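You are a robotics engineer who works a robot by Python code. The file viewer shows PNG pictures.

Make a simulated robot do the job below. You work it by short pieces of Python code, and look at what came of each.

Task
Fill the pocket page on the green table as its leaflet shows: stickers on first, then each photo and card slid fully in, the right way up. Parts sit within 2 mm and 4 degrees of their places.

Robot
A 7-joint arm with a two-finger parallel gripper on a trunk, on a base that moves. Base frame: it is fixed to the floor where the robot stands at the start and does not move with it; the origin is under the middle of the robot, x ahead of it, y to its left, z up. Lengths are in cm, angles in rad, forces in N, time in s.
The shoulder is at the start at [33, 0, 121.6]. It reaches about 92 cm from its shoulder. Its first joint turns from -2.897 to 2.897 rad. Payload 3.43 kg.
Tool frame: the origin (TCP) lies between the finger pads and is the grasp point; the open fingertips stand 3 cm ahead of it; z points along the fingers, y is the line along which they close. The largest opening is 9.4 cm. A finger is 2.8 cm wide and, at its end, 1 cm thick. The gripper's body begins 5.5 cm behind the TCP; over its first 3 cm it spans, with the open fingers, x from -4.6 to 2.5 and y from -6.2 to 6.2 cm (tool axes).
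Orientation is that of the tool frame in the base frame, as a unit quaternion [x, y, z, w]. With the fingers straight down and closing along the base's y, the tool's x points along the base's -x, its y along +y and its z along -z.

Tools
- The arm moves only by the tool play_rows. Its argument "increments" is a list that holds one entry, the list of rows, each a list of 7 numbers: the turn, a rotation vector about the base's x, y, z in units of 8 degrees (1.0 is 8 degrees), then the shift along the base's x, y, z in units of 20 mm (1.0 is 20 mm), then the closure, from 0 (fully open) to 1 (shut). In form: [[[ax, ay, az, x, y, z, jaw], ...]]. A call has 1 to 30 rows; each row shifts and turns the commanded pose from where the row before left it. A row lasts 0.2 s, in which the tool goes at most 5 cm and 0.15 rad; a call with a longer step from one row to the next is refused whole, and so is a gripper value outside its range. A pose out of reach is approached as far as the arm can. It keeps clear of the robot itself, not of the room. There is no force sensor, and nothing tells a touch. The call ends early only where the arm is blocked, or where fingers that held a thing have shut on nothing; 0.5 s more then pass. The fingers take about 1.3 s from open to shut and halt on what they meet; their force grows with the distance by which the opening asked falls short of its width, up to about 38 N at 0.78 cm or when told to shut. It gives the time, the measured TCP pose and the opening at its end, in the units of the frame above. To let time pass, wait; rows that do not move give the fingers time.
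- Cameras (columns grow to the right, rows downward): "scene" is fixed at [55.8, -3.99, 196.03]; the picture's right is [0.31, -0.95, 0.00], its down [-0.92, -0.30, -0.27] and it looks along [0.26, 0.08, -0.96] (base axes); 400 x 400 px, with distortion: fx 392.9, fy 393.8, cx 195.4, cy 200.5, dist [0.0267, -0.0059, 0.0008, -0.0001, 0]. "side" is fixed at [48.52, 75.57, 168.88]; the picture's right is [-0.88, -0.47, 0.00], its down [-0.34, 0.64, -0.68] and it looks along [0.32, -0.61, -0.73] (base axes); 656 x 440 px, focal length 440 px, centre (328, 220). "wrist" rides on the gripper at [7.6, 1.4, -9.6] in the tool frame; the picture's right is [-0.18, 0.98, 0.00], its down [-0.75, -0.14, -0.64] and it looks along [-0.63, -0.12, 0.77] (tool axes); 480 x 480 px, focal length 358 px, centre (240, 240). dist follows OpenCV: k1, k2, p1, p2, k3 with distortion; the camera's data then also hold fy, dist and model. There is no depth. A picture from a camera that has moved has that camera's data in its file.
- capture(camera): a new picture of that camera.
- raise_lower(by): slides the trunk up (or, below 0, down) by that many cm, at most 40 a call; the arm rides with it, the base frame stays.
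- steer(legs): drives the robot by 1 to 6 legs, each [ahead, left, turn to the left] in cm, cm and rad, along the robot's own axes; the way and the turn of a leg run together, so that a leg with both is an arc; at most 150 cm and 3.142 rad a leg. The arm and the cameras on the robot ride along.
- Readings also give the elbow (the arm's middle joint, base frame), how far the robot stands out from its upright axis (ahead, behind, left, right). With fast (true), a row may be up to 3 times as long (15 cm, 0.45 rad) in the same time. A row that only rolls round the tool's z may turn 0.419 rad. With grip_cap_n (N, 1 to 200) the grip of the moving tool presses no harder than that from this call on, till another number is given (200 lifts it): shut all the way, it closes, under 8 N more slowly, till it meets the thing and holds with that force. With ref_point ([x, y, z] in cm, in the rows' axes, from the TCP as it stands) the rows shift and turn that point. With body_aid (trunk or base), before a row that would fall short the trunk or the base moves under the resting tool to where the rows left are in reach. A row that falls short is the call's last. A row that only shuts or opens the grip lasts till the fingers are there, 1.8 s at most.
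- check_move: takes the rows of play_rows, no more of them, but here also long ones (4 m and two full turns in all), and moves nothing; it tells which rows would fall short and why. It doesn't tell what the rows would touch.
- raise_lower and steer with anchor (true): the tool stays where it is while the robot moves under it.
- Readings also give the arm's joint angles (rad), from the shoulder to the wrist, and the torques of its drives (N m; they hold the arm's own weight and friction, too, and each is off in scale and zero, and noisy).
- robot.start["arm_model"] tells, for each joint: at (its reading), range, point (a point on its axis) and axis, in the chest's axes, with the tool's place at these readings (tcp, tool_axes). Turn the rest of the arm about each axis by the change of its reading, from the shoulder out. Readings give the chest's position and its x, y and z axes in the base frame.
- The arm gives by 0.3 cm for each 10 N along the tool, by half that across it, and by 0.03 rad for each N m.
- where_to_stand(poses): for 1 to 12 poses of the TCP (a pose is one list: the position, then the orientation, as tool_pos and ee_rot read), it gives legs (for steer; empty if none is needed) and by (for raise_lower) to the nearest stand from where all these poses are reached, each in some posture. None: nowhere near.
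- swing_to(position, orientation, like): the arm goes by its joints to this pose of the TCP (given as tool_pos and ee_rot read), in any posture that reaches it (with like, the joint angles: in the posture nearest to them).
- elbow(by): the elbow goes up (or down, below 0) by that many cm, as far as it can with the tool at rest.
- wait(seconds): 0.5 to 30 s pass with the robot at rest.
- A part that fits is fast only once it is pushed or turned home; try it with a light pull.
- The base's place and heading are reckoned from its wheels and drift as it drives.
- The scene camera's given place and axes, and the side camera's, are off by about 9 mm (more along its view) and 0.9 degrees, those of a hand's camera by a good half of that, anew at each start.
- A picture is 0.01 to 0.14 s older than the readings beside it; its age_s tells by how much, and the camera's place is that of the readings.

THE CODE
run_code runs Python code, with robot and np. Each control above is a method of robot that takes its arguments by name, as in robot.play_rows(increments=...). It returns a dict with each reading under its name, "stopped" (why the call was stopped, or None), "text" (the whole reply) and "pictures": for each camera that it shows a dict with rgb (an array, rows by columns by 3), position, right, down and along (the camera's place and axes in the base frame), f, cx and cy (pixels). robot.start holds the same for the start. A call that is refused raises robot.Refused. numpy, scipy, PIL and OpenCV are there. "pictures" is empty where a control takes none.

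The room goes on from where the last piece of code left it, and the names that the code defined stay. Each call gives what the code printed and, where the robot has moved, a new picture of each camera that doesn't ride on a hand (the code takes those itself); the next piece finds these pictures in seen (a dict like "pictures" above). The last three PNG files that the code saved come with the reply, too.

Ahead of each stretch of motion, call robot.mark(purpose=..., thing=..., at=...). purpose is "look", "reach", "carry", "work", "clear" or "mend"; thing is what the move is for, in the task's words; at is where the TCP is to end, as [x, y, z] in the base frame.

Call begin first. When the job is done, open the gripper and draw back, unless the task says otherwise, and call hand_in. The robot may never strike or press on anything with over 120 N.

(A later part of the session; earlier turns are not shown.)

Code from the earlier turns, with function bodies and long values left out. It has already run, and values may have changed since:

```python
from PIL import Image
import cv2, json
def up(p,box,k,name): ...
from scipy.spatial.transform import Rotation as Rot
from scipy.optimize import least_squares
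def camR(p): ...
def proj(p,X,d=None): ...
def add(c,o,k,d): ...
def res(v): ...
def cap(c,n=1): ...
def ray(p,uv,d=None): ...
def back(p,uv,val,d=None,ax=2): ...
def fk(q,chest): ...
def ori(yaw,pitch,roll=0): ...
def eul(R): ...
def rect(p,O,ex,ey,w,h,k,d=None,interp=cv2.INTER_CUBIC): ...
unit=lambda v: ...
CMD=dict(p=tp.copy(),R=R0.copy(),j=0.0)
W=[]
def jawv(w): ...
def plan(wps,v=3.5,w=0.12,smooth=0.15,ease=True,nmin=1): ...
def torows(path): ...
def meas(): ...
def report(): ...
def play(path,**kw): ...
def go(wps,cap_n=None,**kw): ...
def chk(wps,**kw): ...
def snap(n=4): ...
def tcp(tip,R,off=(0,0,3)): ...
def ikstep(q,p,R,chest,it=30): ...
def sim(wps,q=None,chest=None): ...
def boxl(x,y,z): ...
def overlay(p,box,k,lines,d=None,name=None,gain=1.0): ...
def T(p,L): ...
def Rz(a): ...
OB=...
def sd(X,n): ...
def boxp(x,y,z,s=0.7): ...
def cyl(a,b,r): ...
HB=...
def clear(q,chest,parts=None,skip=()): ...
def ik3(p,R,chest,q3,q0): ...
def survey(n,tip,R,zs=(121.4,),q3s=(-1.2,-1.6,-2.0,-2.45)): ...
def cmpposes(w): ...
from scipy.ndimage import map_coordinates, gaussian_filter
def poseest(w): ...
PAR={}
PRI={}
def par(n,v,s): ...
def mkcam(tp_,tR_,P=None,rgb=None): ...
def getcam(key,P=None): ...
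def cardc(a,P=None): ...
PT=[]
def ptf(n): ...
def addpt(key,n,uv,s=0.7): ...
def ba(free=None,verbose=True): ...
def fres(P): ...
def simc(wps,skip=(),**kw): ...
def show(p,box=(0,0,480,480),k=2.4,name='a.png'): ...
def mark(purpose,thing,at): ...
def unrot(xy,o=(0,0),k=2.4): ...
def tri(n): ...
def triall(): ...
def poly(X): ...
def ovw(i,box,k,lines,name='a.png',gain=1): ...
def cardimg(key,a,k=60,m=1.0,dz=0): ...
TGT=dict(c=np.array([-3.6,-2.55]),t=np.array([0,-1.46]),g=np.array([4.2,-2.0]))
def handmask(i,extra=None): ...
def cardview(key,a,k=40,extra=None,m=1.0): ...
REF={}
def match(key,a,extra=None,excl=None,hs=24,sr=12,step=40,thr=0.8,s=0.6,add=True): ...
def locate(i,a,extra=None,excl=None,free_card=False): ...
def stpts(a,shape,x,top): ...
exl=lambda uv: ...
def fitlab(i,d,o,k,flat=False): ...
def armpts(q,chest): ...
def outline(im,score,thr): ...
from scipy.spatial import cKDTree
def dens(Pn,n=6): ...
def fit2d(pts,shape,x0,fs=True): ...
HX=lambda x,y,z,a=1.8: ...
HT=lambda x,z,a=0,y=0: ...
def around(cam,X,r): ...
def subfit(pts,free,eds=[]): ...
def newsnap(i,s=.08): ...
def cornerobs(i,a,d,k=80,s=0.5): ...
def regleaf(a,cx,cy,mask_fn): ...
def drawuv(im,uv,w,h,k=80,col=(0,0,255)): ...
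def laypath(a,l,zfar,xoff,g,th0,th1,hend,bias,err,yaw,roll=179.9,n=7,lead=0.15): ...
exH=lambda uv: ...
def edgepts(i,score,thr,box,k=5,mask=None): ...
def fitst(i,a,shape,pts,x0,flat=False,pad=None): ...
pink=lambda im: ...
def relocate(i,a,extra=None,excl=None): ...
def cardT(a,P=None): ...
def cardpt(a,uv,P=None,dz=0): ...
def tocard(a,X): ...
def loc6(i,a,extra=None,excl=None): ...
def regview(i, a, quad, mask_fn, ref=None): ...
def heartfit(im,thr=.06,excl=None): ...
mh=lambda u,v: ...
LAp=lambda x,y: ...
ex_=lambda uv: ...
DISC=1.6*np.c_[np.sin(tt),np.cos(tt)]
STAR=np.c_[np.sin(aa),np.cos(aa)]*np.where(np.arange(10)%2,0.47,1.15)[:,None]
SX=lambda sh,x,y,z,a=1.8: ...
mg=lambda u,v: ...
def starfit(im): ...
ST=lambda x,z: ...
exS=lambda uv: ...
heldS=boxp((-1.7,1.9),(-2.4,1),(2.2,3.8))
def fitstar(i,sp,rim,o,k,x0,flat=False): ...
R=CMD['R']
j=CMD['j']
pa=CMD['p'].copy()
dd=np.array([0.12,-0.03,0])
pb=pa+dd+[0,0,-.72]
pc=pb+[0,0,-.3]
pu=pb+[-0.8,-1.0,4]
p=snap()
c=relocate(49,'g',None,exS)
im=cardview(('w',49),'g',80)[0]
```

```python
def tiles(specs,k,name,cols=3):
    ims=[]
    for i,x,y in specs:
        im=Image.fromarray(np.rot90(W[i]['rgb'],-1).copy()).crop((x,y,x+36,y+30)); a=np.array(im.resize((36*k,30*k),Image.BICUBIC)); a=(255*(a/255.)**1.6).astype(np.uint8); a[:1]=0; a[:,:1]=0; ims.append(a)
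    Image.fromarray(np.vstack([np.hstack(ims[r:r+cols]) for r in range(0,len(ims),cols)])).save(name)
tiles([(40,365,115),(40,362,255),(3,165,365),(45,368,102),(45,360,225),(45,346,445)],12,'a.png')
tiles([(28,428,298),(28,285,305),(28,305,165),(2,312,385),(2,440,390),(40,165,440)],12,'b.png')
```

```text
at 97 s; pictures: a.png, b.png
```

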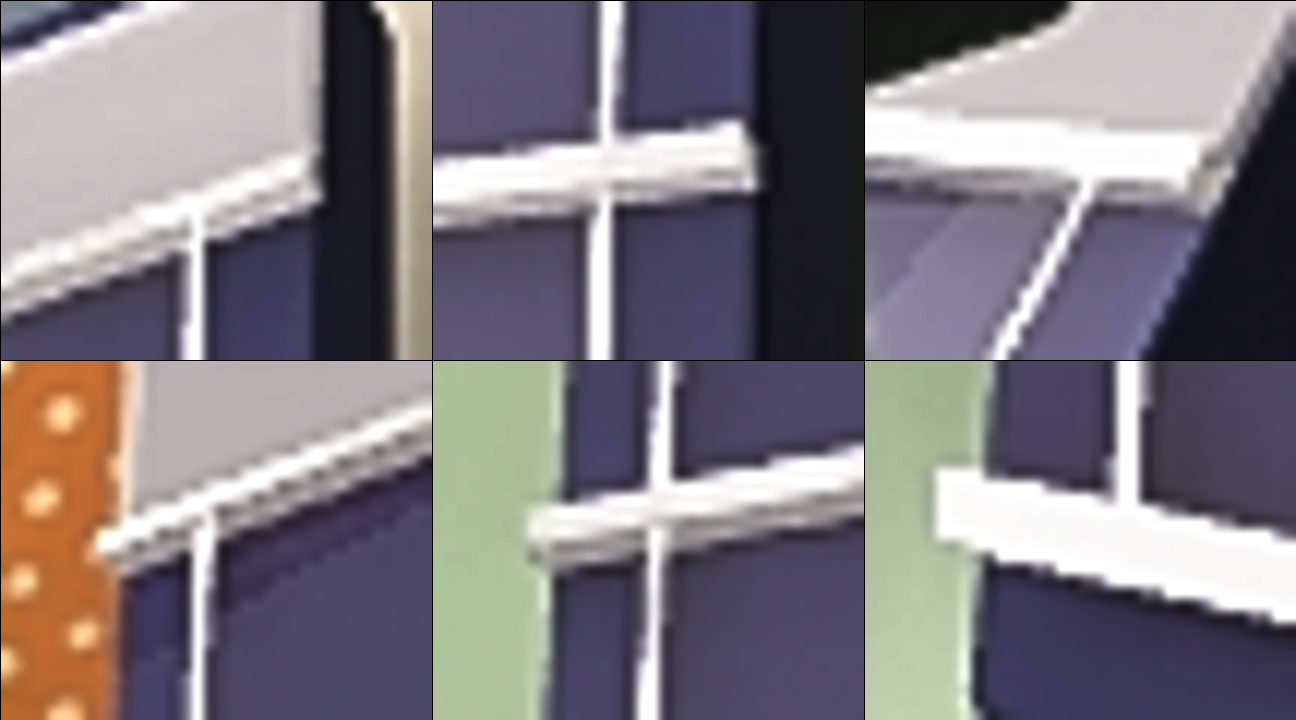

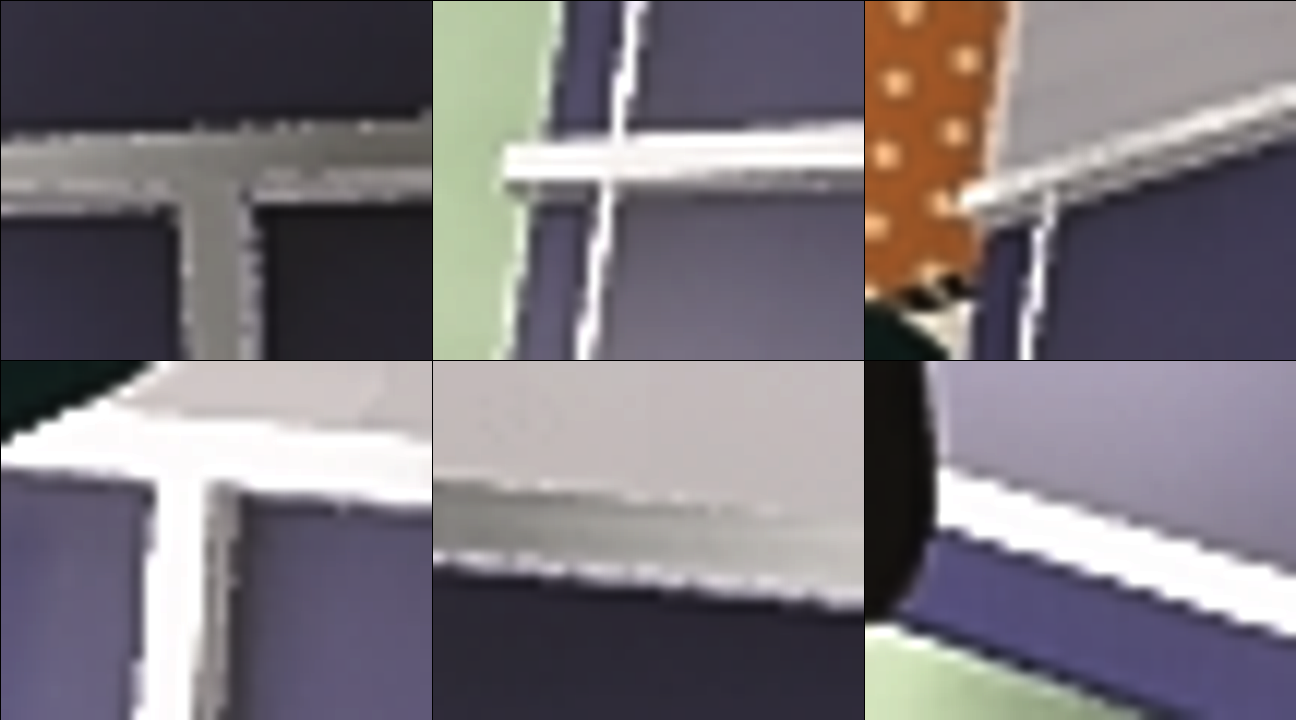

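```python
par('page',[91.3,11.8,1.9,87.5],[3,3,3,3]); par('pgeo',[11.72,10.55,.11,.2,.6,3.8],[.5,.3,.1,.2,.5,.5])
def pg(uvz,P=None):
    P=P or PAR; x,y,t,z=P['page']; q=np.atleast_2d(np.array(uvz,float)); return np.c_[q[:,1],-q[:,0],q[:,2]]@Rz(t).T+[x,y,z]
def topage(X):
    x,y,t,z=PAR['page']; d=(np.atleast_2d(X)-[x,y,z])@Rz(t); return np.c_[-d[:,1],d[:,0],d[:,2]]
PP=[]; PE=[]
def seam(i,o,s,side,tf,tn,bn):
    for xy,e,top in ((tf,1,1),(tn,-1,1),(bn,-1,0)):
        PP.append((('w',i),(lambda P,e=e,top=top:pg((side*P['pgeo'][0],s*P['pgeo'][1]+e*P['pgeo'][2],top*P['pgeo'][3]),P)[0]),np.array(unrot(xy,o,12)),.5,'seam%d%d'%(s,side)))
seam(40,(365,115),1,1,(308,146),(310,172),(322,199)); seam(40,(362,255),0,1,(310,120),(310,162),(327,191)); seam(3,(165,365),1,1,(349,133),(324,184),(342,213))
seam(45,(368,102),1,-1,(98,172),(97,197),(121,218)); seam(45,(360,225),0,-1,(97,150),(95,188),(123,212)); seam(45,(346,445),-1,-1,(73,102),(69,178),(118,193))
seam(28,(285,305),0,-1,(73,142),(69,183),(101,203)); seam(28,(305,165),1,-1,(98,189),(96,214),(121,232))
for i,o,sd_,s,pts in [(28,(428,298),-1,0,[(176,184),(240,181),(258,204)]),(2,(312,385),1,1,[(154,118),(215,122),(241,134)])]:
    for xy,e,top in zip(pts,(-1,1,1),(1,1,0)):
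        PP.append((('w',i),(lambda P,e=e,top=top,sd_=sd_,s=s:pg((sd_*P['pgeo'][5]+e*P['pgeo'][2],s*P['pgeo'][1]-P['pgeo'][2],top*P['pgeo'][3]),P)[0]),np.array(unrot(xy,o,12)),.7,'div'))
def strip(i,side,pts): PE.append((('w',i),(lambda P:pg([(side*(P['pgeo'][0]-P['pgeo'][4]),v,P['pgeo'][3]) for v in ((-9,9) if i!=3 else (7,10))],P)),np.array(pts),.5,'strip'))
strip(40,1,[unrot((196,300),(365,115),12),unrot((177,50),(362,255),12),unrot((168,300),(362,255),12),unrot((884.5,1140))]); strip(3,1,[unrot((185,260),(165,365),12)])
strip(45,-1,[unrot((200,300),(368,102),12),unrot((231,50),(360,225),12),unrot((220,300),(360,225),12),unrot((265,50),(346,445),12)]); strip(28,-1,[unrot((197,50),(285,305),12),unrot((158,300),(285,305),12)])
PE.append((('w',40),(lambda P:pg([(u,-P['pgeo'][1]+P['pgeo'][2],P['pgeo'][3]) for u in (-5,8)],P)),np.array([unrot((936-864,466-360),(165,440),12),unrot((1296-864,577-360),(165,440),12)]),.6,'near'))
for i in (28,40): newsnap(i)
for i in (2,3,45): PRI['w%d'%i]=(PAR['w%d'%i].copy(),np.array([.05]*3+[.001]*3))
fx=[(('w',40),ptf(n),np.array(unrot(xy)),1.2,n) for n,xy in dict(ATR=(843,67),Ah2=(770,121),Ah1=(662,184),lbot=(1118,200),lBL=(1074,64)).items()]
s=subfit(PP+fx,['page','pgeo','w2','w3','w28','w40','w45'],PE)
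print('sd',np.sqrt(np.diag(np.linalg.inv(s.jac.T@s.jac))).round(3))
def pagelines():
    Wp,S_,b,hs,m,dv=PAR['pgeo']; L=[]
    for s in (-1,0,1): L+=[(pg(a)[0],pg(b_)[0]) for a,b_ in boxl((-Wp,Wp),(s*S_-b,s*S_+b),(0,hs))]
    for sd_ in (-1,1): L+=[tuple(pg([(sd_*(Wp-m),v,hs) for v in (-S_,S_)])),tuple(pg([(sd_*Wp,v,0) for v in (-S_,S_)]))]
    return L
ovw(8,(130,55,260,160),9,[(pagelines(),(255,0,0))])
print(topage(back(getcam(('w',45)),unrot((853,1138)),PAR['page'][3])))
```

```text
cost 17.64854972282543 n 141
page [91.362 11.882  1.87  87.547]
pgeo [11.829 10.605  0.109  0.227  0.602  3.809]
w2 [ 0.025 -0.025  0.01  -0.    -0.     0.   ]
w3 [-0.021 -0.008 -0.032 -0.     0.     0.   ]
w28 [-0.004 -0.042 -0.039 -0.     0.     0.   ]
w40 [ 0.018 -0.014  0.066 -0.    -0.    -0.   ]
w45 [-0.004  0.03   0.08   0.    -0.    -0.   ]
sd [0.037 0.04  0.048 0.001 0.001 0.001 0.036 0.045 0.039 0.001 0.001 0.001 0.039 0.044 0.037 0.001 0.001 0.001 0.028 0.035 0.056 0.053 0.029 0.029 0.006 0.019
 0.011 0.039 0.036 0.051 0.049 0.001 0.001 0.001 0.04  0.037 0.039 0.001 0.001 0.001]
[[-11.769 -11.154   0.   ]]
at 97 s; pictures: a.png
```

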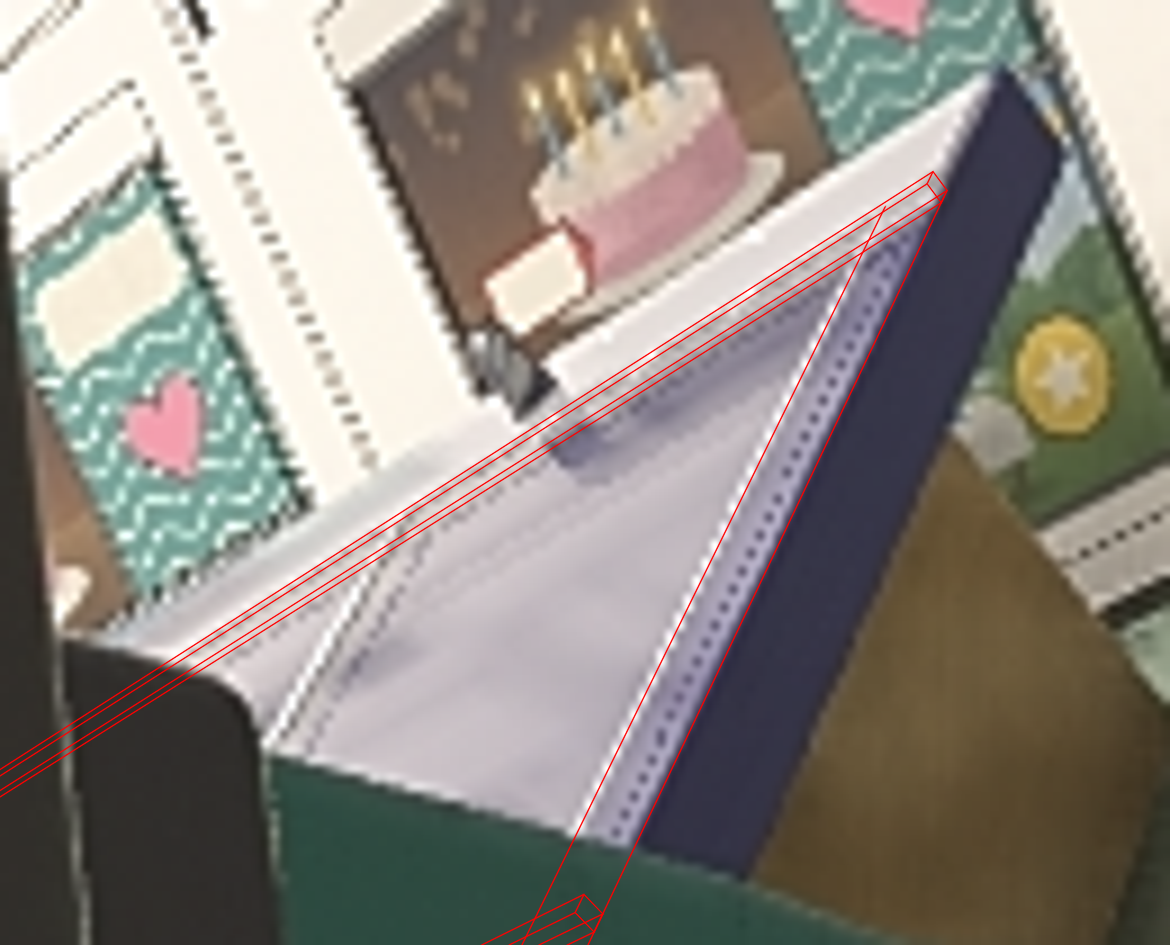

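```python
ct=mkcam(np.zeros(3),np.eye(3)); print('rail end',back(ct,unrot((408,1101)),-5.5),back(ct,unrot((408,1101)),2.4,None,0),back(ct,unrot((330,1148)),2.4,None,0))
OB.update(table=((103.9,12,78.8),(27,54,1.25)),page=((92.45,11.9,83.8),(12.25,11.85,4.0)),cake=((85.13,-14.33,81.8),(5.1,7.62,1.85)),garden=((83.6,37.6,81.8),(5.1,7.62,1.85)),teal=((83.25,53.75,81.8),(5.1,3.8,1.85)),orange=((85.7,-30.25,81.8),(5.1,3.8,1.8)))
HB['cam']=boxp((6.8,10.3),(-.2,3.6),(-13.2,-9.3))
def cardR(yaw,tilt=0,pitch=0): return Rot.from_euler('ZYX',[yaw,pitch,tilt],degrees=True).as_matrix()
def grasp(a,uv,yaw,dz=0):
    o,Rc=cardT(a); R=Rc@ori(yaw,0,180); p=tcp(cardpt(a,uv,dz=-0.025)[0],R)
    return p+[0,0,dz],R,(R.T@(o-p),R.T@Rc)
def hold(G,o,Rc):
    R=Rc@G[1].T; return o-R@G[0],R
def entry(a,G,side,row,depth,tilt,h=0.0,dv=0):
    # side -1: from the left. nose underside at floor+h, depth cm inside the board's edge
    Wp,S_=PAR['pgeo'][:2]; w=PAR['csz'][0 if a in 'cg' else 1]/2
    Rc=cardR(PAR['page'][2],-side*tilt); nose=pg((side*(Wp-depth),row*S_/2+dv,h+0.05))[0]
    return hold(G,nose-Rc@[0,side*w,0],Rc)
pk,Rk,Gc=grasp('c',(-7.61+1.3,-5.085+1.25),-25,0.15); j=CMD['j']
pre=pk-3*Rk[:,2]
wa=[(tcp((78,20,93),ori(-8,55,180)),ori(-8,55,180),j),(pre+[-2.5,3,3],ori(-20,10,180),j),(pre,Rk,j),(pk,Rk,j)]
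e0=entry('c',Gc,-1,1,-1.5,3.2,1.5); e1=entry('c',Gc,-1,1,-.4,3.2,.05); e2=entry('c',Gc,-1,1,2.5,3.2,0.02)
wb=[(pk+[0,0,2],Rk,1),(pk+[0,2,8],Rk,1),(np.array([82,30,91.5]),e0[1],1),(*e0,1),(*e1,1),(*e2,1)]
sim(wa+wb); simc(wa); simc(wa+wb); print(chk(wa)); print(chk(wa+wb))
```

```text
rail end [[ 2.301  4.763 -5.5  ]] [[ 2.4    4.712 -5.572]] [[ 2.4    4.718 -6.187]]
[76.296 20.239 95.457] [ -8.  55. 180.] q [ 0.45  1.28 -1.83  2.3   0.62 -1.83  0.38] elb [ 66.3 -12.2 110. ] wr [ 64.7  21.9 112.3] a6 [0.81 0.26 0.53] 
[73.066 -2.802 86.716] [-20.  10. 180.] q [ 0.79  1.29 -2.73  2.14 -0.48 -1.99  0.83] elb [ 58.4 -23.8 108.2] wr [54.1  4.1 90.3] a6 [0.36 0.65 0.66] LIM
[75.566 -5.802 83.716] [-23.   0. 180.] q [ 0.78  1.23 -2.76  1.89 -0.53 -2.01  0.92] elb [ 58.  -22.7 105.8] wr [56.7  2.2 83.7] a6 [0.31 0.73 0.6 ] LIM
[78.326 -6.976 83.716] [-23.   0. 180.] q [ 0.78  1.26 -2.73  1.84 -0.5  -1.93  0.95] elb [ 58.4 -23.  106.9] wr [59.5  1.1 83.7] a6 [0.32 0.75 0.59] LIM
[78.326 -6.976 85.716] [-23.   0. 180.] q [ 0.79  1.29 -2.72  1.9  -0.5  -1.94  0.92] elb [ 58.6 -23.6 108.3] wr [59.5  1.1 85.7] a6 [0.31 0.73 0.61] LIM
[78.326 -4.976 91.716] [-23.   0. 180.] q [ 0.78  1.38 -2.64  2.07 -0.47 -2.    0.82] elb [ 59.7 -24.  111.4] wr [59.5  3.  91.7] a6 [0.29 0.67 0.68] LIM
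[82.  30.  91.5] [ -23.    1. -177.] q [-0.1   1.1  -2.06  1.47 -0.13 -2.11  0.64] elb [ 64.8   6.4 103.3] wr [63.1 38.  92. ] a6 [0.23 0.5  0.83] LIM
[89.182 40.32  89.919] [ -23.    1. -177.] q [-0.53  1.11 -1.98  0.73  0.09 -1.72  0.66] elb [ 59.5  19.3 103.9] wr [70.3 48.4 90.4] a6 [0.24 0.52 0.82] 
[89.218 39.221 88.469] [ -23.    1. -177.] q [-0.51  1.09 -1.99  0.73  0.08 -1.71  0.69] elb [ 59.5  18.6 103.2] wr [70.4 47.3 89. ] a6 [0.25 0.54 0.8 ] 
[89.312 36.322 88.439] [ -23.    1. -177.] q [-0.38  1.09 -2.    0.9   0.02 -1.78  0.69] elb [ 61.7  15.1 103.2] wr [70.5 44.4 88.9] a6 [0.25 0.54 0.8 ] 
rows 17 qend [ 0.78  1.26 -2.73  1.84 -0.51 -1.93  0.94] margin -0.18 [(2.9, ('box', 'table')), (3.1, ('body', 'table')), (6.0, ('box', 'page')), (6.7, ('body', 'page')), (6.8, ('body', 'cake'))]
rows 35 qend [-0.38  1.09 -1.99  0.9   0.   -1.78  0.68] margin -0.18 [(0.2, ('body', 'garden')), (1.2, ('cam', 'garden')), (1.4, ('flange', 'garden')), (2.6, ('box', 'garden')), (3.1, ('body', 'page'))]
every row is in reach
every row is in reach
at 97 s; pictures: scene, side
```

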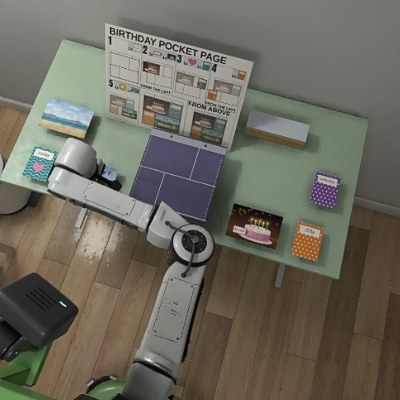

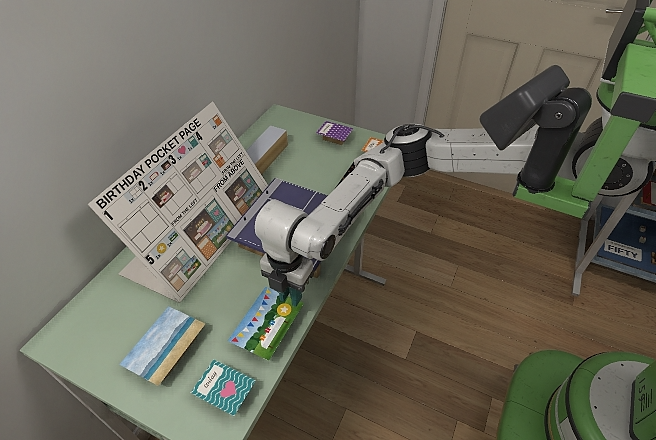

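```python
HB['body']=np.r_[boxp((-2.4,2.4),(-4.72,4.72),(-7.1,-5.5)),boxp((-2.3,2.3),(-4.55,4.55),(-10.5,-7))]
pk,Rk,Gc=grasp('c',(-7.61+1.0,-5.085+1.3),-20,0.3)
pre=pk-2.8*Rk[:,2]
wa=[(tcp((79,18,93),ori(-6,52,180)),ori(-6,52,180),j),(pre+[-1.5,1.5,3.5],ori(-15,12,180),j),(pre,Rk,j)]
simc(wa); t=chk(wa+[(pk,Rk,j)]); print(t)
print(min(sd(p_+boxp((-1.4,1.4),(-2.5,2.5),(-4,3))@R_.T,'page').min() for p_,R_,_ in plan(wa)))
if t=='every row is in reach':
    mark('reach','cake photo',pk); go(wa,w=0.1); p=snap(); cmpposes(p)
    ovw(50,(130,100,480,380),3.4,[(poly(cardc('c')),(255,0,0)),(pagelines(),(255,255,0))])
```

```text
rows 17 qend [ 0.92  1.19 -2.73  1.87 -0.73 -1.85  0.82] margin -0.16 [(6.0, ('box', 'table')), (6.2, ('body', 'table')), (9.2, ('box', 'page')), (9.6, ('body', 'page')), (9.7, ('body', 'cake'))]
every row is in reach
2.4732632000417287
t 100.7 stop None pos [75.41 -5.8  83.41] err [-0.202  0.252 -0.456] eul [ -17.654   -0.143 -179.804] rerr [ 0.143 -0.197  0.396] w 1.91
   q [1.278, 0.96, -2.557, 1.822, -1.054, -1.508, 0.55] tau [-1.44, 11.22, 5.43, 4.84, -1.01, -0.75, 0.03] elbow [43.2, -26.89, 97.47] chest [33.03, -0.03, 121.64]
snap 50
read [-0.202  0.252 -0.456] cam [-0.304  0.069 -0.416] fk [-0.058  0.078 -0.323] | rot read [ 0.143 -0.197  0.396] fk [ 0.125 -0.163  0.384]
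at 101 s; pictures: scene, side, a.png
```

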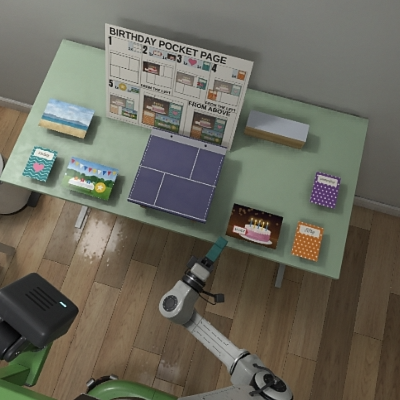

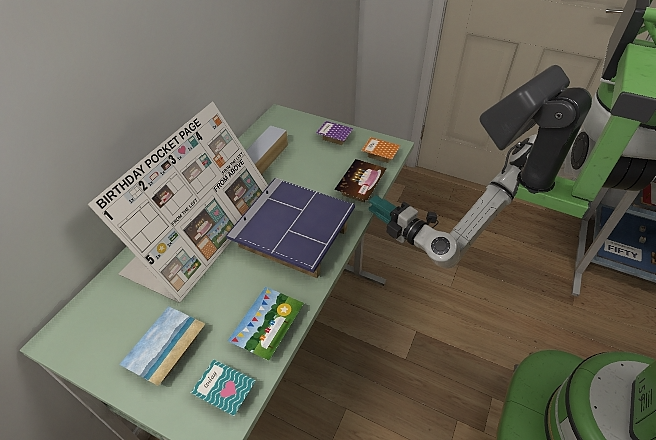

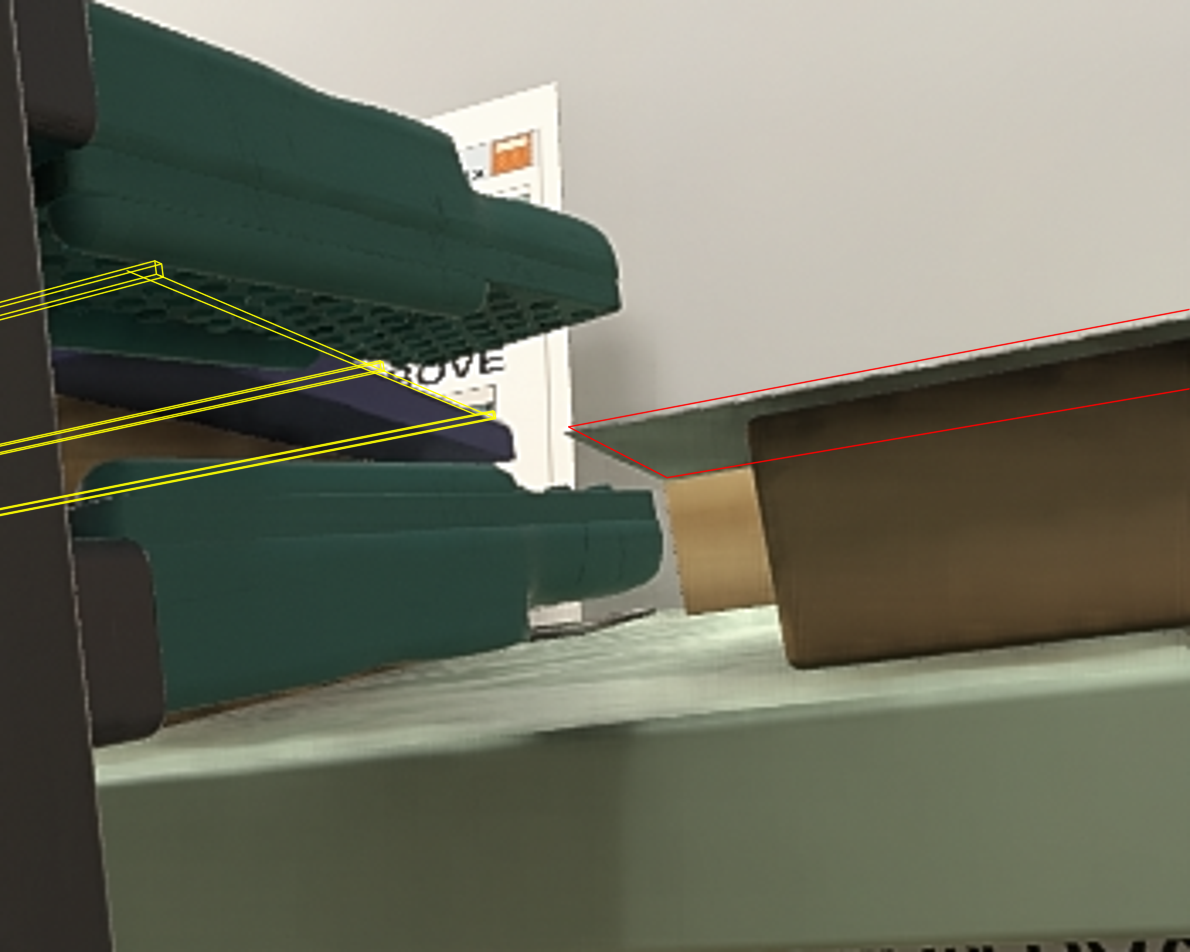

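```python
def rebase(i=None):
    c=getcam(('w',len(W)-1 if i is None else i)); CMD.update(p=c['tp'].copy(),R=c['tR'].copy())
rebase()
pk,Rk,Gc=grasp('c',(-7.61+1.0,-5.085+1.3),-20,0.06)
play(plan([(pk,Rk,j)],v=0.9)+[(pk,Rk,1.0)],grip_cap_n=14); p=snap(); cmpposes(p)
e2=entry('c',Gc,-1,1,2.25,4,0.02); mark('carry','cake photo',e2[0])
go([(pk+[0,0,2.5],Rk,1)],v=0.9); p=snap(); cmpposes(p)
def heldc(a,G,c=None,dz=0):
    w=PAR['csz'][0 if a in 'cg' else 1]/2; h=PAR['csz'][2]/2
    X=np.array([(h,w,dz),(h,-w,dz),(-h,-w,dz),(-h,w,dz)])@G[1].T+G[0]
    return X if c is None else c['tp']+X@c['tR'].T
ovw(mkcam(np.zeros(3),np.eye(3),rgb=p['rgb']),(260,150,480,270),6,[(poly(heldc('c',Gc,dz=-.05)),(255,0,0))])
X=heldc('c',Gc,getcam(('w',52)))
for cn,nm in (('side','b.png'),('scene','c.png')):
    cc=getcam((cn,52)); overlay(cc,around(cc,X.mean(0),42),11,[(poly(X),(0,255,255))],name=nm,gain=1.2)
```

```text
t 103.8 stop None pos [78.47 -6.93 83.74] err [ 0.196 -0.01   0.114] eul [-17.993   0.387 179.881] rerr [0.006 0.405 0.056] w 0.0
   q [1.246, 0.97, -2.487, 1.778, -1.005, -1.454, 0.553] tau [-0.95, 11.42, 5.5, 4.07, -1.0, -0.7, 0.08] elbow [44.4, -26.61, 98.25] chest [33.02, -0.03, 121.64]
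snap 51
read [ 0.196 -0.01   0.114] cam [ 0.064 -0.088  0.083] fk [ 0.228 -0.068  0.113] | rot read [0.006 0.405 0.056] fk [ 0.009  0.371 -0.1  ]
t 105.2 stop None pos [78.39 -6.88 86.23] err [0.116 0.04  0.104] eul [-17.993   0.387 179.881] rerr [0.006 0.405 0.056] w 0.0
   q [1.262, 1.0, -2.468, 1.861, -0.984, -1.461, 0.497] tau [-0.56, 11.47, 6.11, 4.69, -1.01, -0.63, 0.04] elbow [44.3, -27.18, 99.31] chest [33.02, -0.03, 121.64]
snap 52
read [0.116 0.04  0.104] cam [-0.026 -0.138  0.103] fk [ 0.183 -0.091  0.244] | rot read [0.006 0.405 0.056] fk [ 0.056  0.35  -0.104]
at 105 s; pictures: scene, side, a.png, b.png, c.png
```

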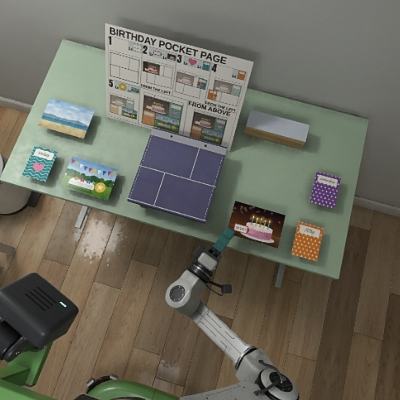

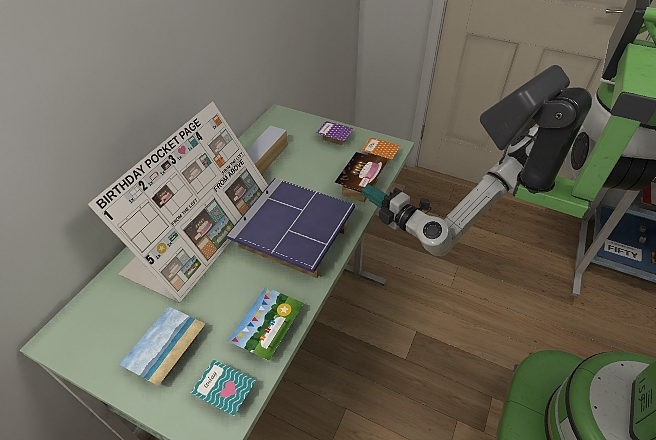

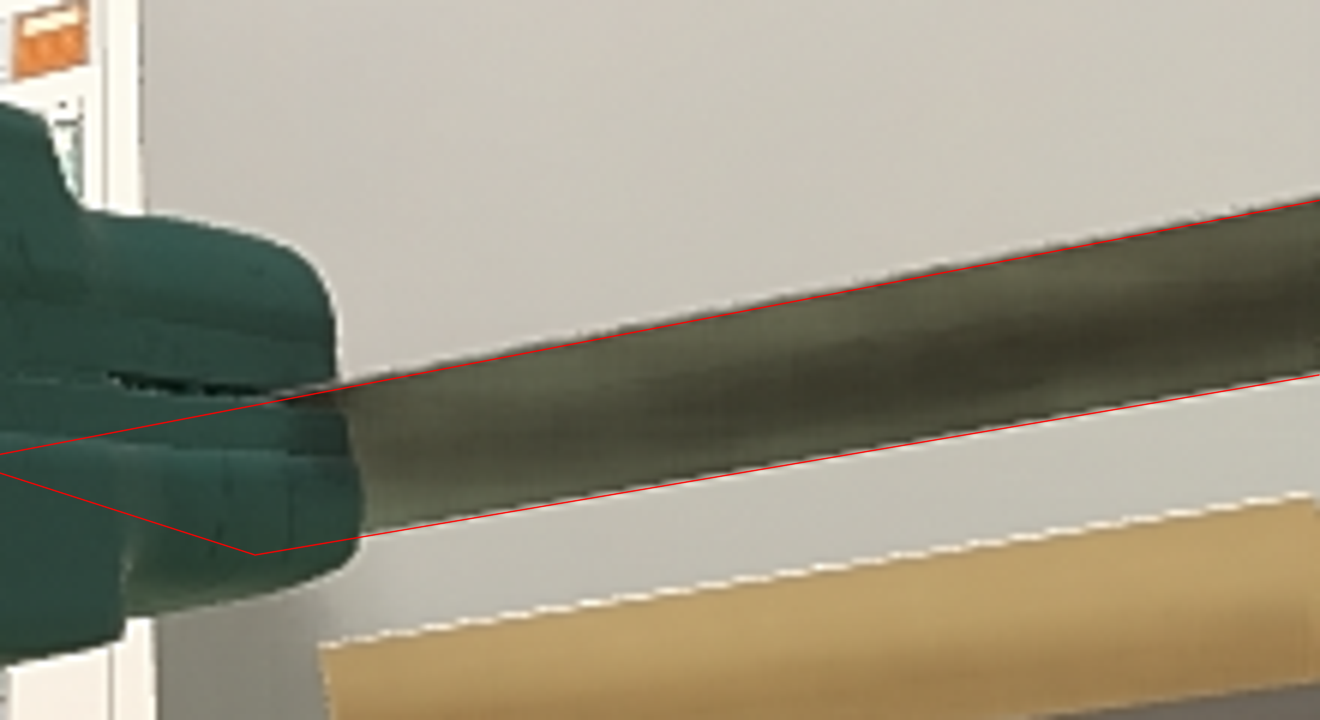

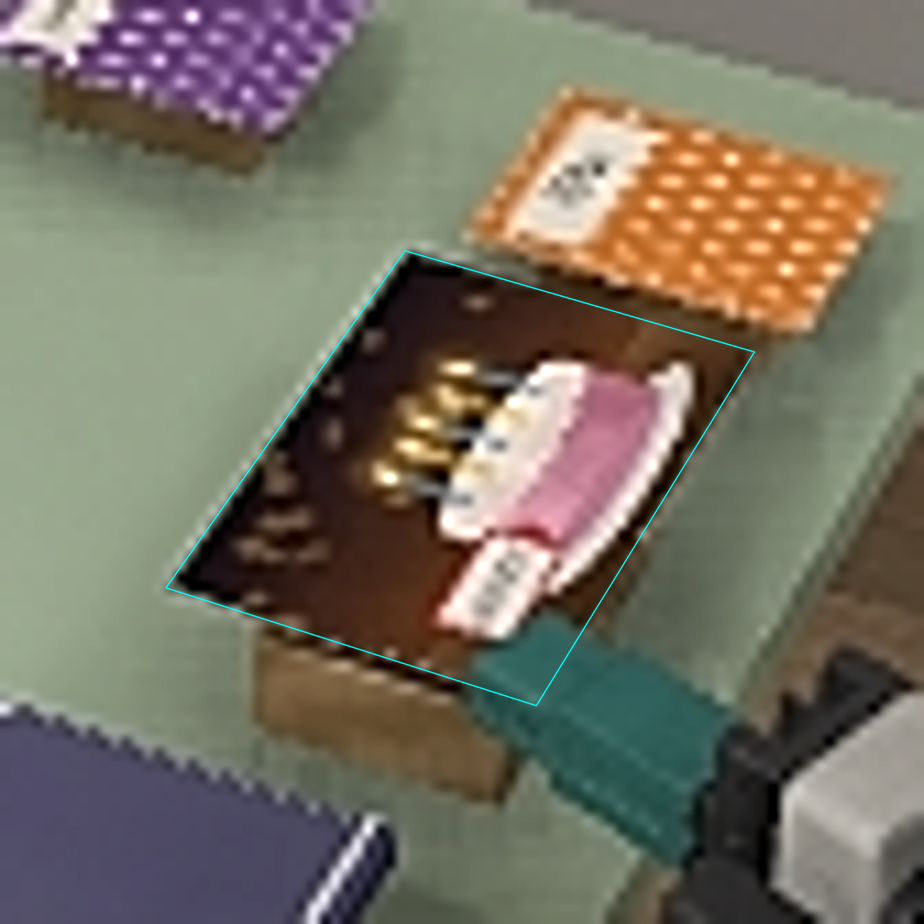

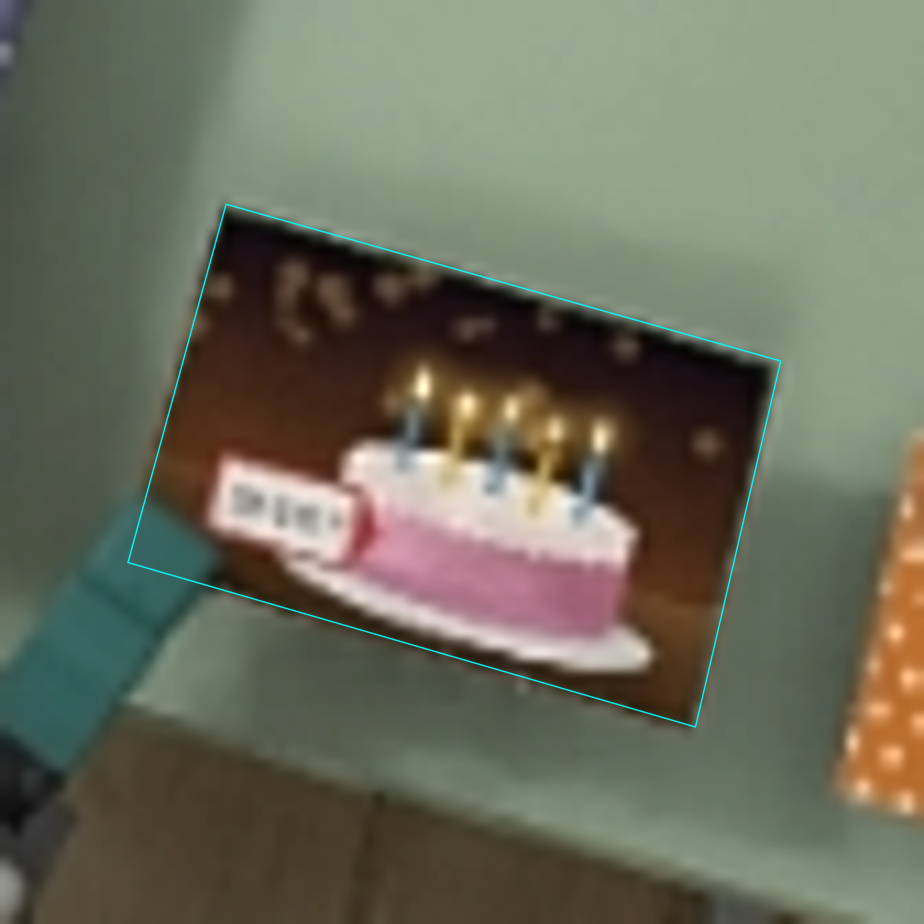

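```python
STK=dict(c=lambda u,v:(np.abs(u+3.6)<2.9)&(np.abs(v+2.5)<1.7),t=lambda u,v:(np.abs(u)<2.2)&(np.abs(v+1.7)<2.0),g=lambda u,v:np.hypot(u-4.2,v+2)<2.1,o=lambda u,v:u>99)
def texfit(cam,a,o,Rc,excl=None,sig=0.16):
    ref,rm,(w,h)=REF[a]; rb=gaussian_filter(ref.astype(float),(sig*40,sig*40,0)); rm=cv2.erode(rm,np.ones((31,31),np.uint8))
    X=np.array([(5,w-1,0),(5,1-w,0),(-5,1-w,0),(-5,w-1,0)])@Rc.T+o; q=proj(cam,X); lo=np.maximum(q.min(0).astype(int),0); hi=np.minimum(q.max(0).astype(int)+1,cam['rgb'].shape[1::-1])
    px=np.array(np.meshgrid(np.arange(lo[0],hi[0]),np.arange(lo[1],hi[1]))).reshape(2,-1).T
    t,d=ray(cam,px+.5); n=Rc[:,2]; L=(t+d*(((o-t)@n)/(d@n))[:,None]-o)@Rc; u,v=-L[:,1],L[:,0]
    m=(np.abs(u)<w-1.45)&(np.abs(v)<4.65)&~STK[a](u,v)
    if excl: m&=~excl(u,v)
    m[m]=rm[((h-v[m])*40).astype(int),((u[m]+w)*40).astype(int)]>0
    u,v=u[m],v[m]; I=cam['rgb'][px[m,1],px[m,0]].astype(float)
    def f(x):
        q=np.c_[u-x[0],v-x[1]]@Rz(x[2])[:2,:2]
        A=np.stack([map_coordinates(rb[...,c],[(h-q[:,1])*40-.5,(q[:,0]+w)*40-.5],order=1) for c in range(3)],1)/255
        A=np.c_[A,A**2,np.ones(len(A)),u,v,u*v,u*u,v*v]; return (A@np.linalg.lstsq(A,I,rcond=None)[0]-I).ravel()
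    s=least_squares(lambda x:f(x-1),np.ones(3),diff_step=.01,loss='soft_l1',f_scale=8,x_scale=[.1,.1,1]); x=s.x-1
    return o+Rc@[x[1],-x[0],0],Rc@Rz(x[2]),x,np.std(s.fun)
def ridge(cam,A,B,n=60,r=2.5):
    a,b=proj(cam,np.array([A,B])); d=unit(b-a); nn=np.array([-d[1],d[0]]); g=cam['rgb'].astype(float).mean(2); out=[]; s=np.linspace(-r,r,51)
    for seg in np.array_split(np.linspace(0,1,n*3),4):
        P=proj(cam,A+(B-A)*seg[:,None]); Q=P[:,None]+s[None,:,None]*nn; pr=map_coordinates(g,[Q[...,1]-.5,Q[...,0]-.5],order=1).mean(0)
        wt=np.clip(pr-(pr.max()+np.median(pr[[0,1,2,-3,-2,-1]]))/2,0,None); out.append(P.mean(0)+nn*(wt@s)/wt.sum())
    return np.array(out)
PAR['tilt_t'][:]=0
Wp,S_,b_,hs,m_,dv_=PAR['pgeo']
SEG=[((-10.3,0),(-4.8,0)),((-2.8,0),(2.8,0)),((4.8,0),(10.3,0)),((-10.3,-S_),(-4.8,-S_)),((-2.8,-S_),(10.3,-S_)),((-dv_,-1),(-dv_,-9.6)),((dv_,1),(dv_,9.6))]
for cn in ('scene','side'):
    pp=[]; ee=[]
    for a,i in (('c',50),('g',50),('t',50)):
        cam=getcam((cn,i)); o,Rc,x,e=texfit(cam,a,*cardT(a)); print(cn,a,x,round(e,1))
        for uv in [(-3,-3),(3,3),(3,-3),(-3,3)]:
            X=cardpt(a,uv)[0]; pp.append(((cn,i),(lambda P,X=X:X),proj(cam,o+Rc@[uv[1],-uv[0],0])[0],.35,a))
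    cam=getcam((cn,50))
    for A,B in SEG:
        A,B=pg([(*A,hs/2),(*B,hs/2)]); ee.append(((cn,50),(lambda P,A=A,B=B:np.array([A,B])),ridge(cam,A,B),.12,'seam'))
        print('   seam',topage(back(cam,ee[-1][2],A[2])).mean(0)-topage((A+B)/2)[0])
    pp+=[e for e in PT if e[0]==(cn,0) and e[4] in('h6','s6','hA','sA','lBL','lTL')]
    subfit(pp,[cn],ee)
    for a,i in (('c',50),('g',50),('t',50)): print(cn,a,texfit(getcam((cn,i)),a,*cardT(a))[2])
    print([(topage(back(getcam((cn,50)),e[2],PAR['page'][3]+hs/2)).mean(0)-topage(e[1](PAR).mean(0))[0])[:2].round(2).tolist() for e in ee])
c=getcam(('w',51)); o,Rc=cardT('c'); d=c['tR'].T@(o-c['tp']); yw=eul(c['tR'])[0]-PAR['card_c'][2]
Gc=(np.array([d[0],-.025,d[2]]),ori(yw,0,180).T); print(Gc[0],yw)
c=getcam(('w',52))
for cn in ('scene','side'): print(cn,texfit(getcam((cn,52)),'c',c['tp']+c['tR']@Gc[0],c['tR']@Gc[1],lambda u,v:(u<-3)&(v<-2))[2])
```

```text
scene c [-0.066 -0.019 -0.045] 7.2
scene g [-0.136  0.044 -0.096] 11.8
scene t [-0.135  0.065  0.065] 11.0
   seam [-0.     0.006  0.   ]
   seam [-0.     0.004  0.   ]
   seam [ 0.    -0.006  0.   ]
   seam [ 0.001 -0.018  0.   ]
   seam [ 0.001 -0.02   0.   ]
   seam [-0.084  0.003  0.   ]
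   seam [-0.079  0.002  0.   ]
cost 10.63791303090174 n 88
scene [ 0.399 -0.29  -1.43   0.003  0.008 -0.007]
scene c [-0.006  0.017  0.033]
scene g [-0.021  0.024 -0.065]
scene t [0.012 0.027 0.135]
[[0.09, -0.0], [0.08, 0.0], [0.07, 0.0], [0.1, -0.01], [0.09, -0.0], [0.01, 0.01], [-0.01, -0.0]]
side c [-0.025  0.022 -0.093] 15.7
side g [-0.104  0.027  0.031] 21.8
side t [-0.061  0.063  0.124] 27.5
   seam [0.012 0.044 0.   ]
   seam [0.014 0.046 0.   ]
   seam [0.017 0.051 0.   ]
   seam [0.003 0.017 0.   ]
   seam [0.    0.019 0.   ]
   seam [0.017 0.003 0.   ]
   seam [0.009 0.001 0.   ]
cost 6.980889351255219 n 84
side [ 0.22  -0.231  0.292 -0.002 -0.002  0.002]
side c [-0.008  0.008 -0.056]
side g [-0.066 -0.007  0.01 ]
side t [0.01  0.022 0.094]
[[0.01, -0.01], [0.0, -0.0], [0.01, 0.01], [-0.0, -0.0], [-0.01, 0.0], [0.01, -0.03], [-0.0, -0.06]]
[ 4.906 -0.025  8.66 ] -20.069043457462968
scene [ 0.044  0.069 -0.071]
side [ 0.109  0.08  -0.028]
at 105 s; pictures: none, as the robot has not moved
```

```python
import inspect
print(CMD['p'], eul(CMD['R']), CMD['j'])
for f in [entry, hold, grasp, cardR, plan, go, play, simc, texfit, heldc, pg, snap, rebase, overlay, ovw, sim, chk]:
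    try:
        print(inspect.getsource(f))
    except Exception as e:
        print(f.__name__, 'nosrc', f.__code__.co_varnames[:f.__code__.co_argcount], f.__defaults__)
print(PAR)
print(OB)
```

```text
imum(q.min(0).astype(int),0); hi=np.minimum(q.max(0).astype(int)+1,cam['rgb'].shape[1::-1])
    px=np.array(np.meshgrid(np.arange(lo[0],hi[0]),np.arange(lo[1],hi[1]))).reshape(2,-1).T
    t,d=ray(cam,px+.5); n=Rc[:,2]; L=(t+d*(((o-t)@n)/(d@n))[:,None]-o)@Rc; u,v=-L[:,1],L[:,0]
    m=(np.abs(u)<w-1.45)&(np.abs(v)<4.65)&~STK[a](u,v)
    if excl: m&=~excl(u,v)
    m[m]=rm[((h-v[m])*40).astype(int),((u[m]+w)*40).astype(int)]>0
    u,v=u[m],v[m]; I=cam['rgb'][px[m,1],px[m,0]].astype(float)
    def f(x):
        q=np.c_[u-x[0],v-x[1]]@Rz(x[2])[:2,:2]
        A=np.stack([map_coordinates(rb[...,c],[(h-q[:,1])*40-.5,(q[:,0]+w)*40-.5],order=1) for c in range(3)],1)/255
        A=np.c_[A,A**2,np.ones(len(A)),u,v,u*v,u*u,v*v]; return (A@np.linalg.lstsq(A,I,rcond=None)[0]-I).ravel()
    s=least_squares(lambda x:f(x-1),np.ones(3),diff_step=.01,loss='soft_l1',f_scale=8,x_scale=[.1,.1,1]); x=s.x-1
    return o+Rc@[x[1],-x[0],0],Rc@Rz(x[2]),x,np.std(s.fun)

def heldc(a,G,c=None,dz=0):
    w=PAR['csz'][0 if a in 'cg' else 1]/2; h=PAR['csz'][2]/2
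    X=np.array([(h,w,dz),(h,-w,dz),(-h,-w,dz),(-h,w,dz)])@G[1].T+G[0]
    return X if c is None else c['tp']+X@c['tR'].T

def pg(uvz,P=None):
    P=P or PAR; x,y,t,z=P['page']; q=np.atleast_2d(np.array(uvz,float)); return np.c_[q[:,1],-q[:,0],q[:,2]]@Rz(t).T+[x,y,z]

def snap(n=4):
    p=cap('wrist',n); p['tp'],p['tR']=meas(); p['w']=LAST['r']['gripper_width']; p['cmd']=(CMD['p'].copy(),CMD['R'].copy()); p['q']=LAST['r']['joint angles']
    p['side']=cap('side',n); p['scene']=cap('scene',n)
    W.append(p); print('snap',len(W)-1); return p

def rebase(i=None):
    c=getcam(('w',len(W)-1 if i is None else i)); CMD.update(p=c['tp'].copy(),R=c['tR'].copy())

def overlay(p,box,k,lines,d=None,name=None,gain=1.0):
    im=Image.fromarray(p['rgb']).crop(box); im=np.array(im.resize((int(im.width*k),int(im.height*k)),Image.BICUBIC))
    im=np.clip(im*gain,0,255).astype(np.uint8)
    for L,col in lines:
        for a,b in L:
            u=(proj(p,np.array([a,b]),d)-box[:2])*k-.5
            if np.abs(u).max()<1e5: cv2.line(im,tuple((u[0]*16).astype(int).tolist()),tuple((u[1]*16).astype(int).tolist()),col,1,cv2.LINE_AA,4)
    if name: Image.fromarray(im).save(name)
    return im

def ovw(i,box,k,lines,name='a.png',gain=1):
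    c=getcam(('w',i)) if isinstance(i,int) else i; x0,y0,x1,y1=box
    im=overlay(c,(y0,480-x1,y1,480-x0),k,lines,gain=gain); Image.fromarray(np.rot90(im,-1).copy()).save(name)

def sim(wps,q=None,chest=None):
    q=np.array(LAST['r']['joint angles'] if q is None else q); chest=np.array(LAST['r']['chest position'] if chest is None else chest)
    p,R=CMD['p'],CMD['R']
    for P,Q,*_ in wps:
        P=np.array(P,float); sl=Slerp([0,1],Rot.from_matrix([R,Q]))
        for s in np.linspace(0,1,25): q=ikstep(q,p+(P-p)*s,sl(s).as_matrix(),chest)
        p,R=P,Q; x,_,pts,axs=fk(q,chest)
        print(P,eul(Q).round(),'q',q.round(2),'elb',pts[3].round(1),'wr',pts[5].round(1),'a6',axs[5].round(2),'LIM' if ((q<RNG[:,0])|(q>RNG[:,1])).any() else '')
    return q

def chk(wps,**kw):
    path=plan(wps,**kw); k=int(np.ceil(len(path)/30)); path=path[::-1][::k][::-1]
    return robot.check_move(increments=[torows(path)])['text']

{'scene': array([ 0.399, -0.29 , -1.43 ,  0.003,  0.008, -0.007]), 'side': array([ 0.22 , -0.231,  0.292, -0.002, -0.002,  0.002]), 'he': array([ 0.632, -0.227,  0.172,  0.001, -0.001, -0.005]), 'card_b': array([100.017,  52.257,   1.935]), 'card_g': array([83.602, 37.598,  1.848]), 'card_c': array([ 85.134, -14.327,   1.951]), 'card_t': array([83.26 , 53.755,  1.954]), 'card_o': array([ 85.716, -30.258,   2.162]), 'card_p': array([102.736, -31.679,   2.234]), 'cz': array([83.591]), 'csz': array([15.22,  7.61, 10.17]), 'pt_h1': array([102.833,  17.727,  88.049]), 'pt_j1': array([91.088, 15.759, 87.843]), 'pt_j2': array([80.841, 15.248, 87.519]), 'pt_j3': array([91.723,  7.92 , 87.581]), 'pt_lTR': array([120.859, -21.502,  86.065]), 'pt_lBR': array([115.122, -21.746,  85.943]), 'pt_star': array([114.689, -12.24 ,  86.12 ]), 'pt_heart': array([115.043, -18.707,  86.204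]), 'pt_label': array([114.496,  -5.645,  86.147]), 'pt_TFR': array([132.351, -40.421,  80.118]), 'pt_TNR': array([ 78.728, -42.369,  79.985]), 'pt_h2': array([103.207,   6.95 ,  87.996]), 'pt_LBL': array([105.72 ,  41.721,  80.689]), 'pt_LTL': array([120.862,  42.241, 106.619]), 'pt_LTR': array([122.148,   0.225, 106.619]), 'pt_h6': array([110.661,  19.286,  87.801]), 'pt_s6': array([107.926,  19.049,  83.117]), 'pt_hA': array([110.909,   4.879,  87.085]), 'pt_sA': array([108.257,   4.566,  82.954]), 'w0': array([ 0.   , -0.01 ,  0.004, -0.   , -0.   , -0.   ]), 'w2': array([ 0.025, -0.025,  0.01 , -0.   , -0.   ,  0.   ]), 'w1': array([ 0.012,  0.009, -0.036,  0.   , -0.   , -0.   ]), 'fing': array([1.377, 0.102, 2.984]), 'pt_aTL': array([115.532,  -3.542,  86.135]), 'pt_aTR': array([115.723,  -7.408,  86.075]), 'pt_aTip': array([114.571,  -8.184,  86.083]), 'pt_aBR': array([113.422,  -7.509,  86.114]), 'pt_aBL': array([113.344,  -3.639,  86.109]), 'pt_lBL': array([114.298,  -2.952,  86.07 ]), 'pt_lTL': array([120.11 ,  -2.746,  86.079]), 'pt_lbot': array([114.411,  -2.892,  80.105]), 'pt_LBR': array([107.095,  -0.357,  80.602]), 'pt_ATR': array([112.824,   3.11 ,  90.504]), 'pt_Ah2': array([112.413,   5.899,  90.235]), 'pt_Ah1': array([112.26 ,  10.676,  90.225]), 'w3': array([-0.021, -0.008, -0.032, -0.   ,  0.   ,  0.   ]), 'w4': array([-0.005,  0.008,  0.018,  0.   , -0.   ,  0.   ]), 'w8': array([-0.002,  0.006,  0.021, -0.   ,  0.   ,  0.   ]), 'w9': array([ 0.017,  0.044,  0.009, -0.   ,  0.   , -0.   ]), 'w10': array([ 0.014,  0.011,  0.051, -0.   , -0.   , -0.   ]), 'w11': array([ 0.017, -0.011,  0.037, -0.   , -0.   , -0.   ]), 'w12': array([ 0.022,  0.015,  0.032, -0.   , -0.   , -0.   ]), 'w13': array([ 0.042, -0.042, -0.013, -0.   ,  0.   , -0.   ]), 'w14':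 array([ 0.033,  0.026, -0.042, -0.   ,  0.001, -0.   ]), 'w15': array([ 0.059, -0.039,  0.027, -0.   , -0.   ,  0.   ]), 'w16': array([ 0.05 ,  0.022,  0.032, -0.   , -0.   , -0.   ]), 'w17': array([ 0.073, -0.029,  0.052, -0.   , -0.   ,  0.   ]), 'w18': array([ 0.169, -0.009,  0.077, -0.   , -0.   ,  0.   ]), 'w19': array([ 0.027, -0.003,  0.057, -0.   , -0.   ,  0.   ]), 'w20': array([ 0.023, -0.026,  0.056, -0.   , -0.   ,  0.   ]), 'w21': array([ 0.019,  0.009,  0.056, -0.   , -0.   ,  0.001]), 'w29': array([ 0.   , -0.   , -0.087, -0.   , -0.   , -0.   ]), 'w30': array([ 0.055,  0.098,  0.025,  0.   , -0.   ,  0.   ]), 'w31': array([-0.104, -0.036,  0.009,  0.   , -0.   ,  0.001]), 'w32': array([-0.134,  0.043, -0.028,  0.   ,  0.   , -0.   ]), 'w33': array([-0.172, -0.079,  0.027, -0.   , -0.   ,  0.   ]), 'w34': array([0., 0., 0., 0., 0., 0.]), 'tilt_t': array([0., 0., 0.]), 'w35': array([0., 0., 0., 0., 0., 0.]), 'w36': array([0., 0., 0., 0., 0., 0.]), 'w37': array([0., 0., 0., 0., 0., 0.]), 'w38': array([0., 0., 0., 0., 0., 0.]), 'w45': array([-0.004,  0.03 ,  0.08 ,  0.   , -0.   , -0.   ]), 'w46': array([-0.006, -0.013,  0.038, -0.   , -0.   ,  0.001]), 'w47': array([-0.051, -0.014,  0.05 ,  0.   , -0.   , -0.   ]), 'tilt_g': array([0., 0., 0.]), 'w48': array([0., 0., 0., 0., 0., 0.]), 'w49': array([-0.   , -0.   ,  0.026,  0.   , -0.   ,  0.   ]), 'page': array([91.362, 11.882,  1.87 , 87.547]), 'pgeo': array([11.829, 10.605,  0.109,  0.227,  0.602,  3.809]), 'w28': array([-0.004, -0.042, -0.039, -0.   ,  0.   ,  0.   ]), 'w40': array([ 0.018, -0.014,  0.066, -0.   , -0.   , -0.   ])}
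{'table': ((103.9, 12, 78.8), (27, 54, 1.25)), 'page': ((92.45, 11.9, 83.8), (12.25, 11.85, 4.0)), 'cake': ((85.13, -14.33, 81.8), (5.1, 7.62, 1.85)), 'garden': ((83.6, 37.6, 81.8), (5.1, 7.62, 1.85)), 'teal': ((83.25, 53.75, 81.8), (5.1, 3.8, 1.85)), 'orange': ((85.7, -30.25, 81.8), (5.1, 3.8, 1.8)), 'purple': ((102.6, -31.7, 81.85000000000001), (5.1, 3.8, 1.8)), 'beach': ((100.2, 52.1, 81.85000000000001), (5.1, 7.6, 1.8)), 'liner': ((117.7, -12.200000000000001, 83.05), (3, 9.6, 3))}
at 105 s; pictures: none, as the robot has not moved
```

```python
print(CMD['p'], eul(CMD['R']), CMD['j'])
```

```text
[78.274 -6.92  86.126] [-18.049  -0.    180.   ] 1.0
at 105 s; pictures: none, as the robot has not moved
```

```python
Image.fromarray(W[52]['side']['rgb']).resize((1312,880),Image.BICUBIC).save('a.png')
Image.fromarray(W[52]['scene']['rgb']).resize((1000,1000),Image.BICUBIC).save('b.png')
Image.fromarray(np.rot90(W[52]['rgb'],-1).copy()).resize((960,960),Image.BICUBIC).save('c.png')
```

```text
at 105 s; pictures: a.png, b.png, c.png
```

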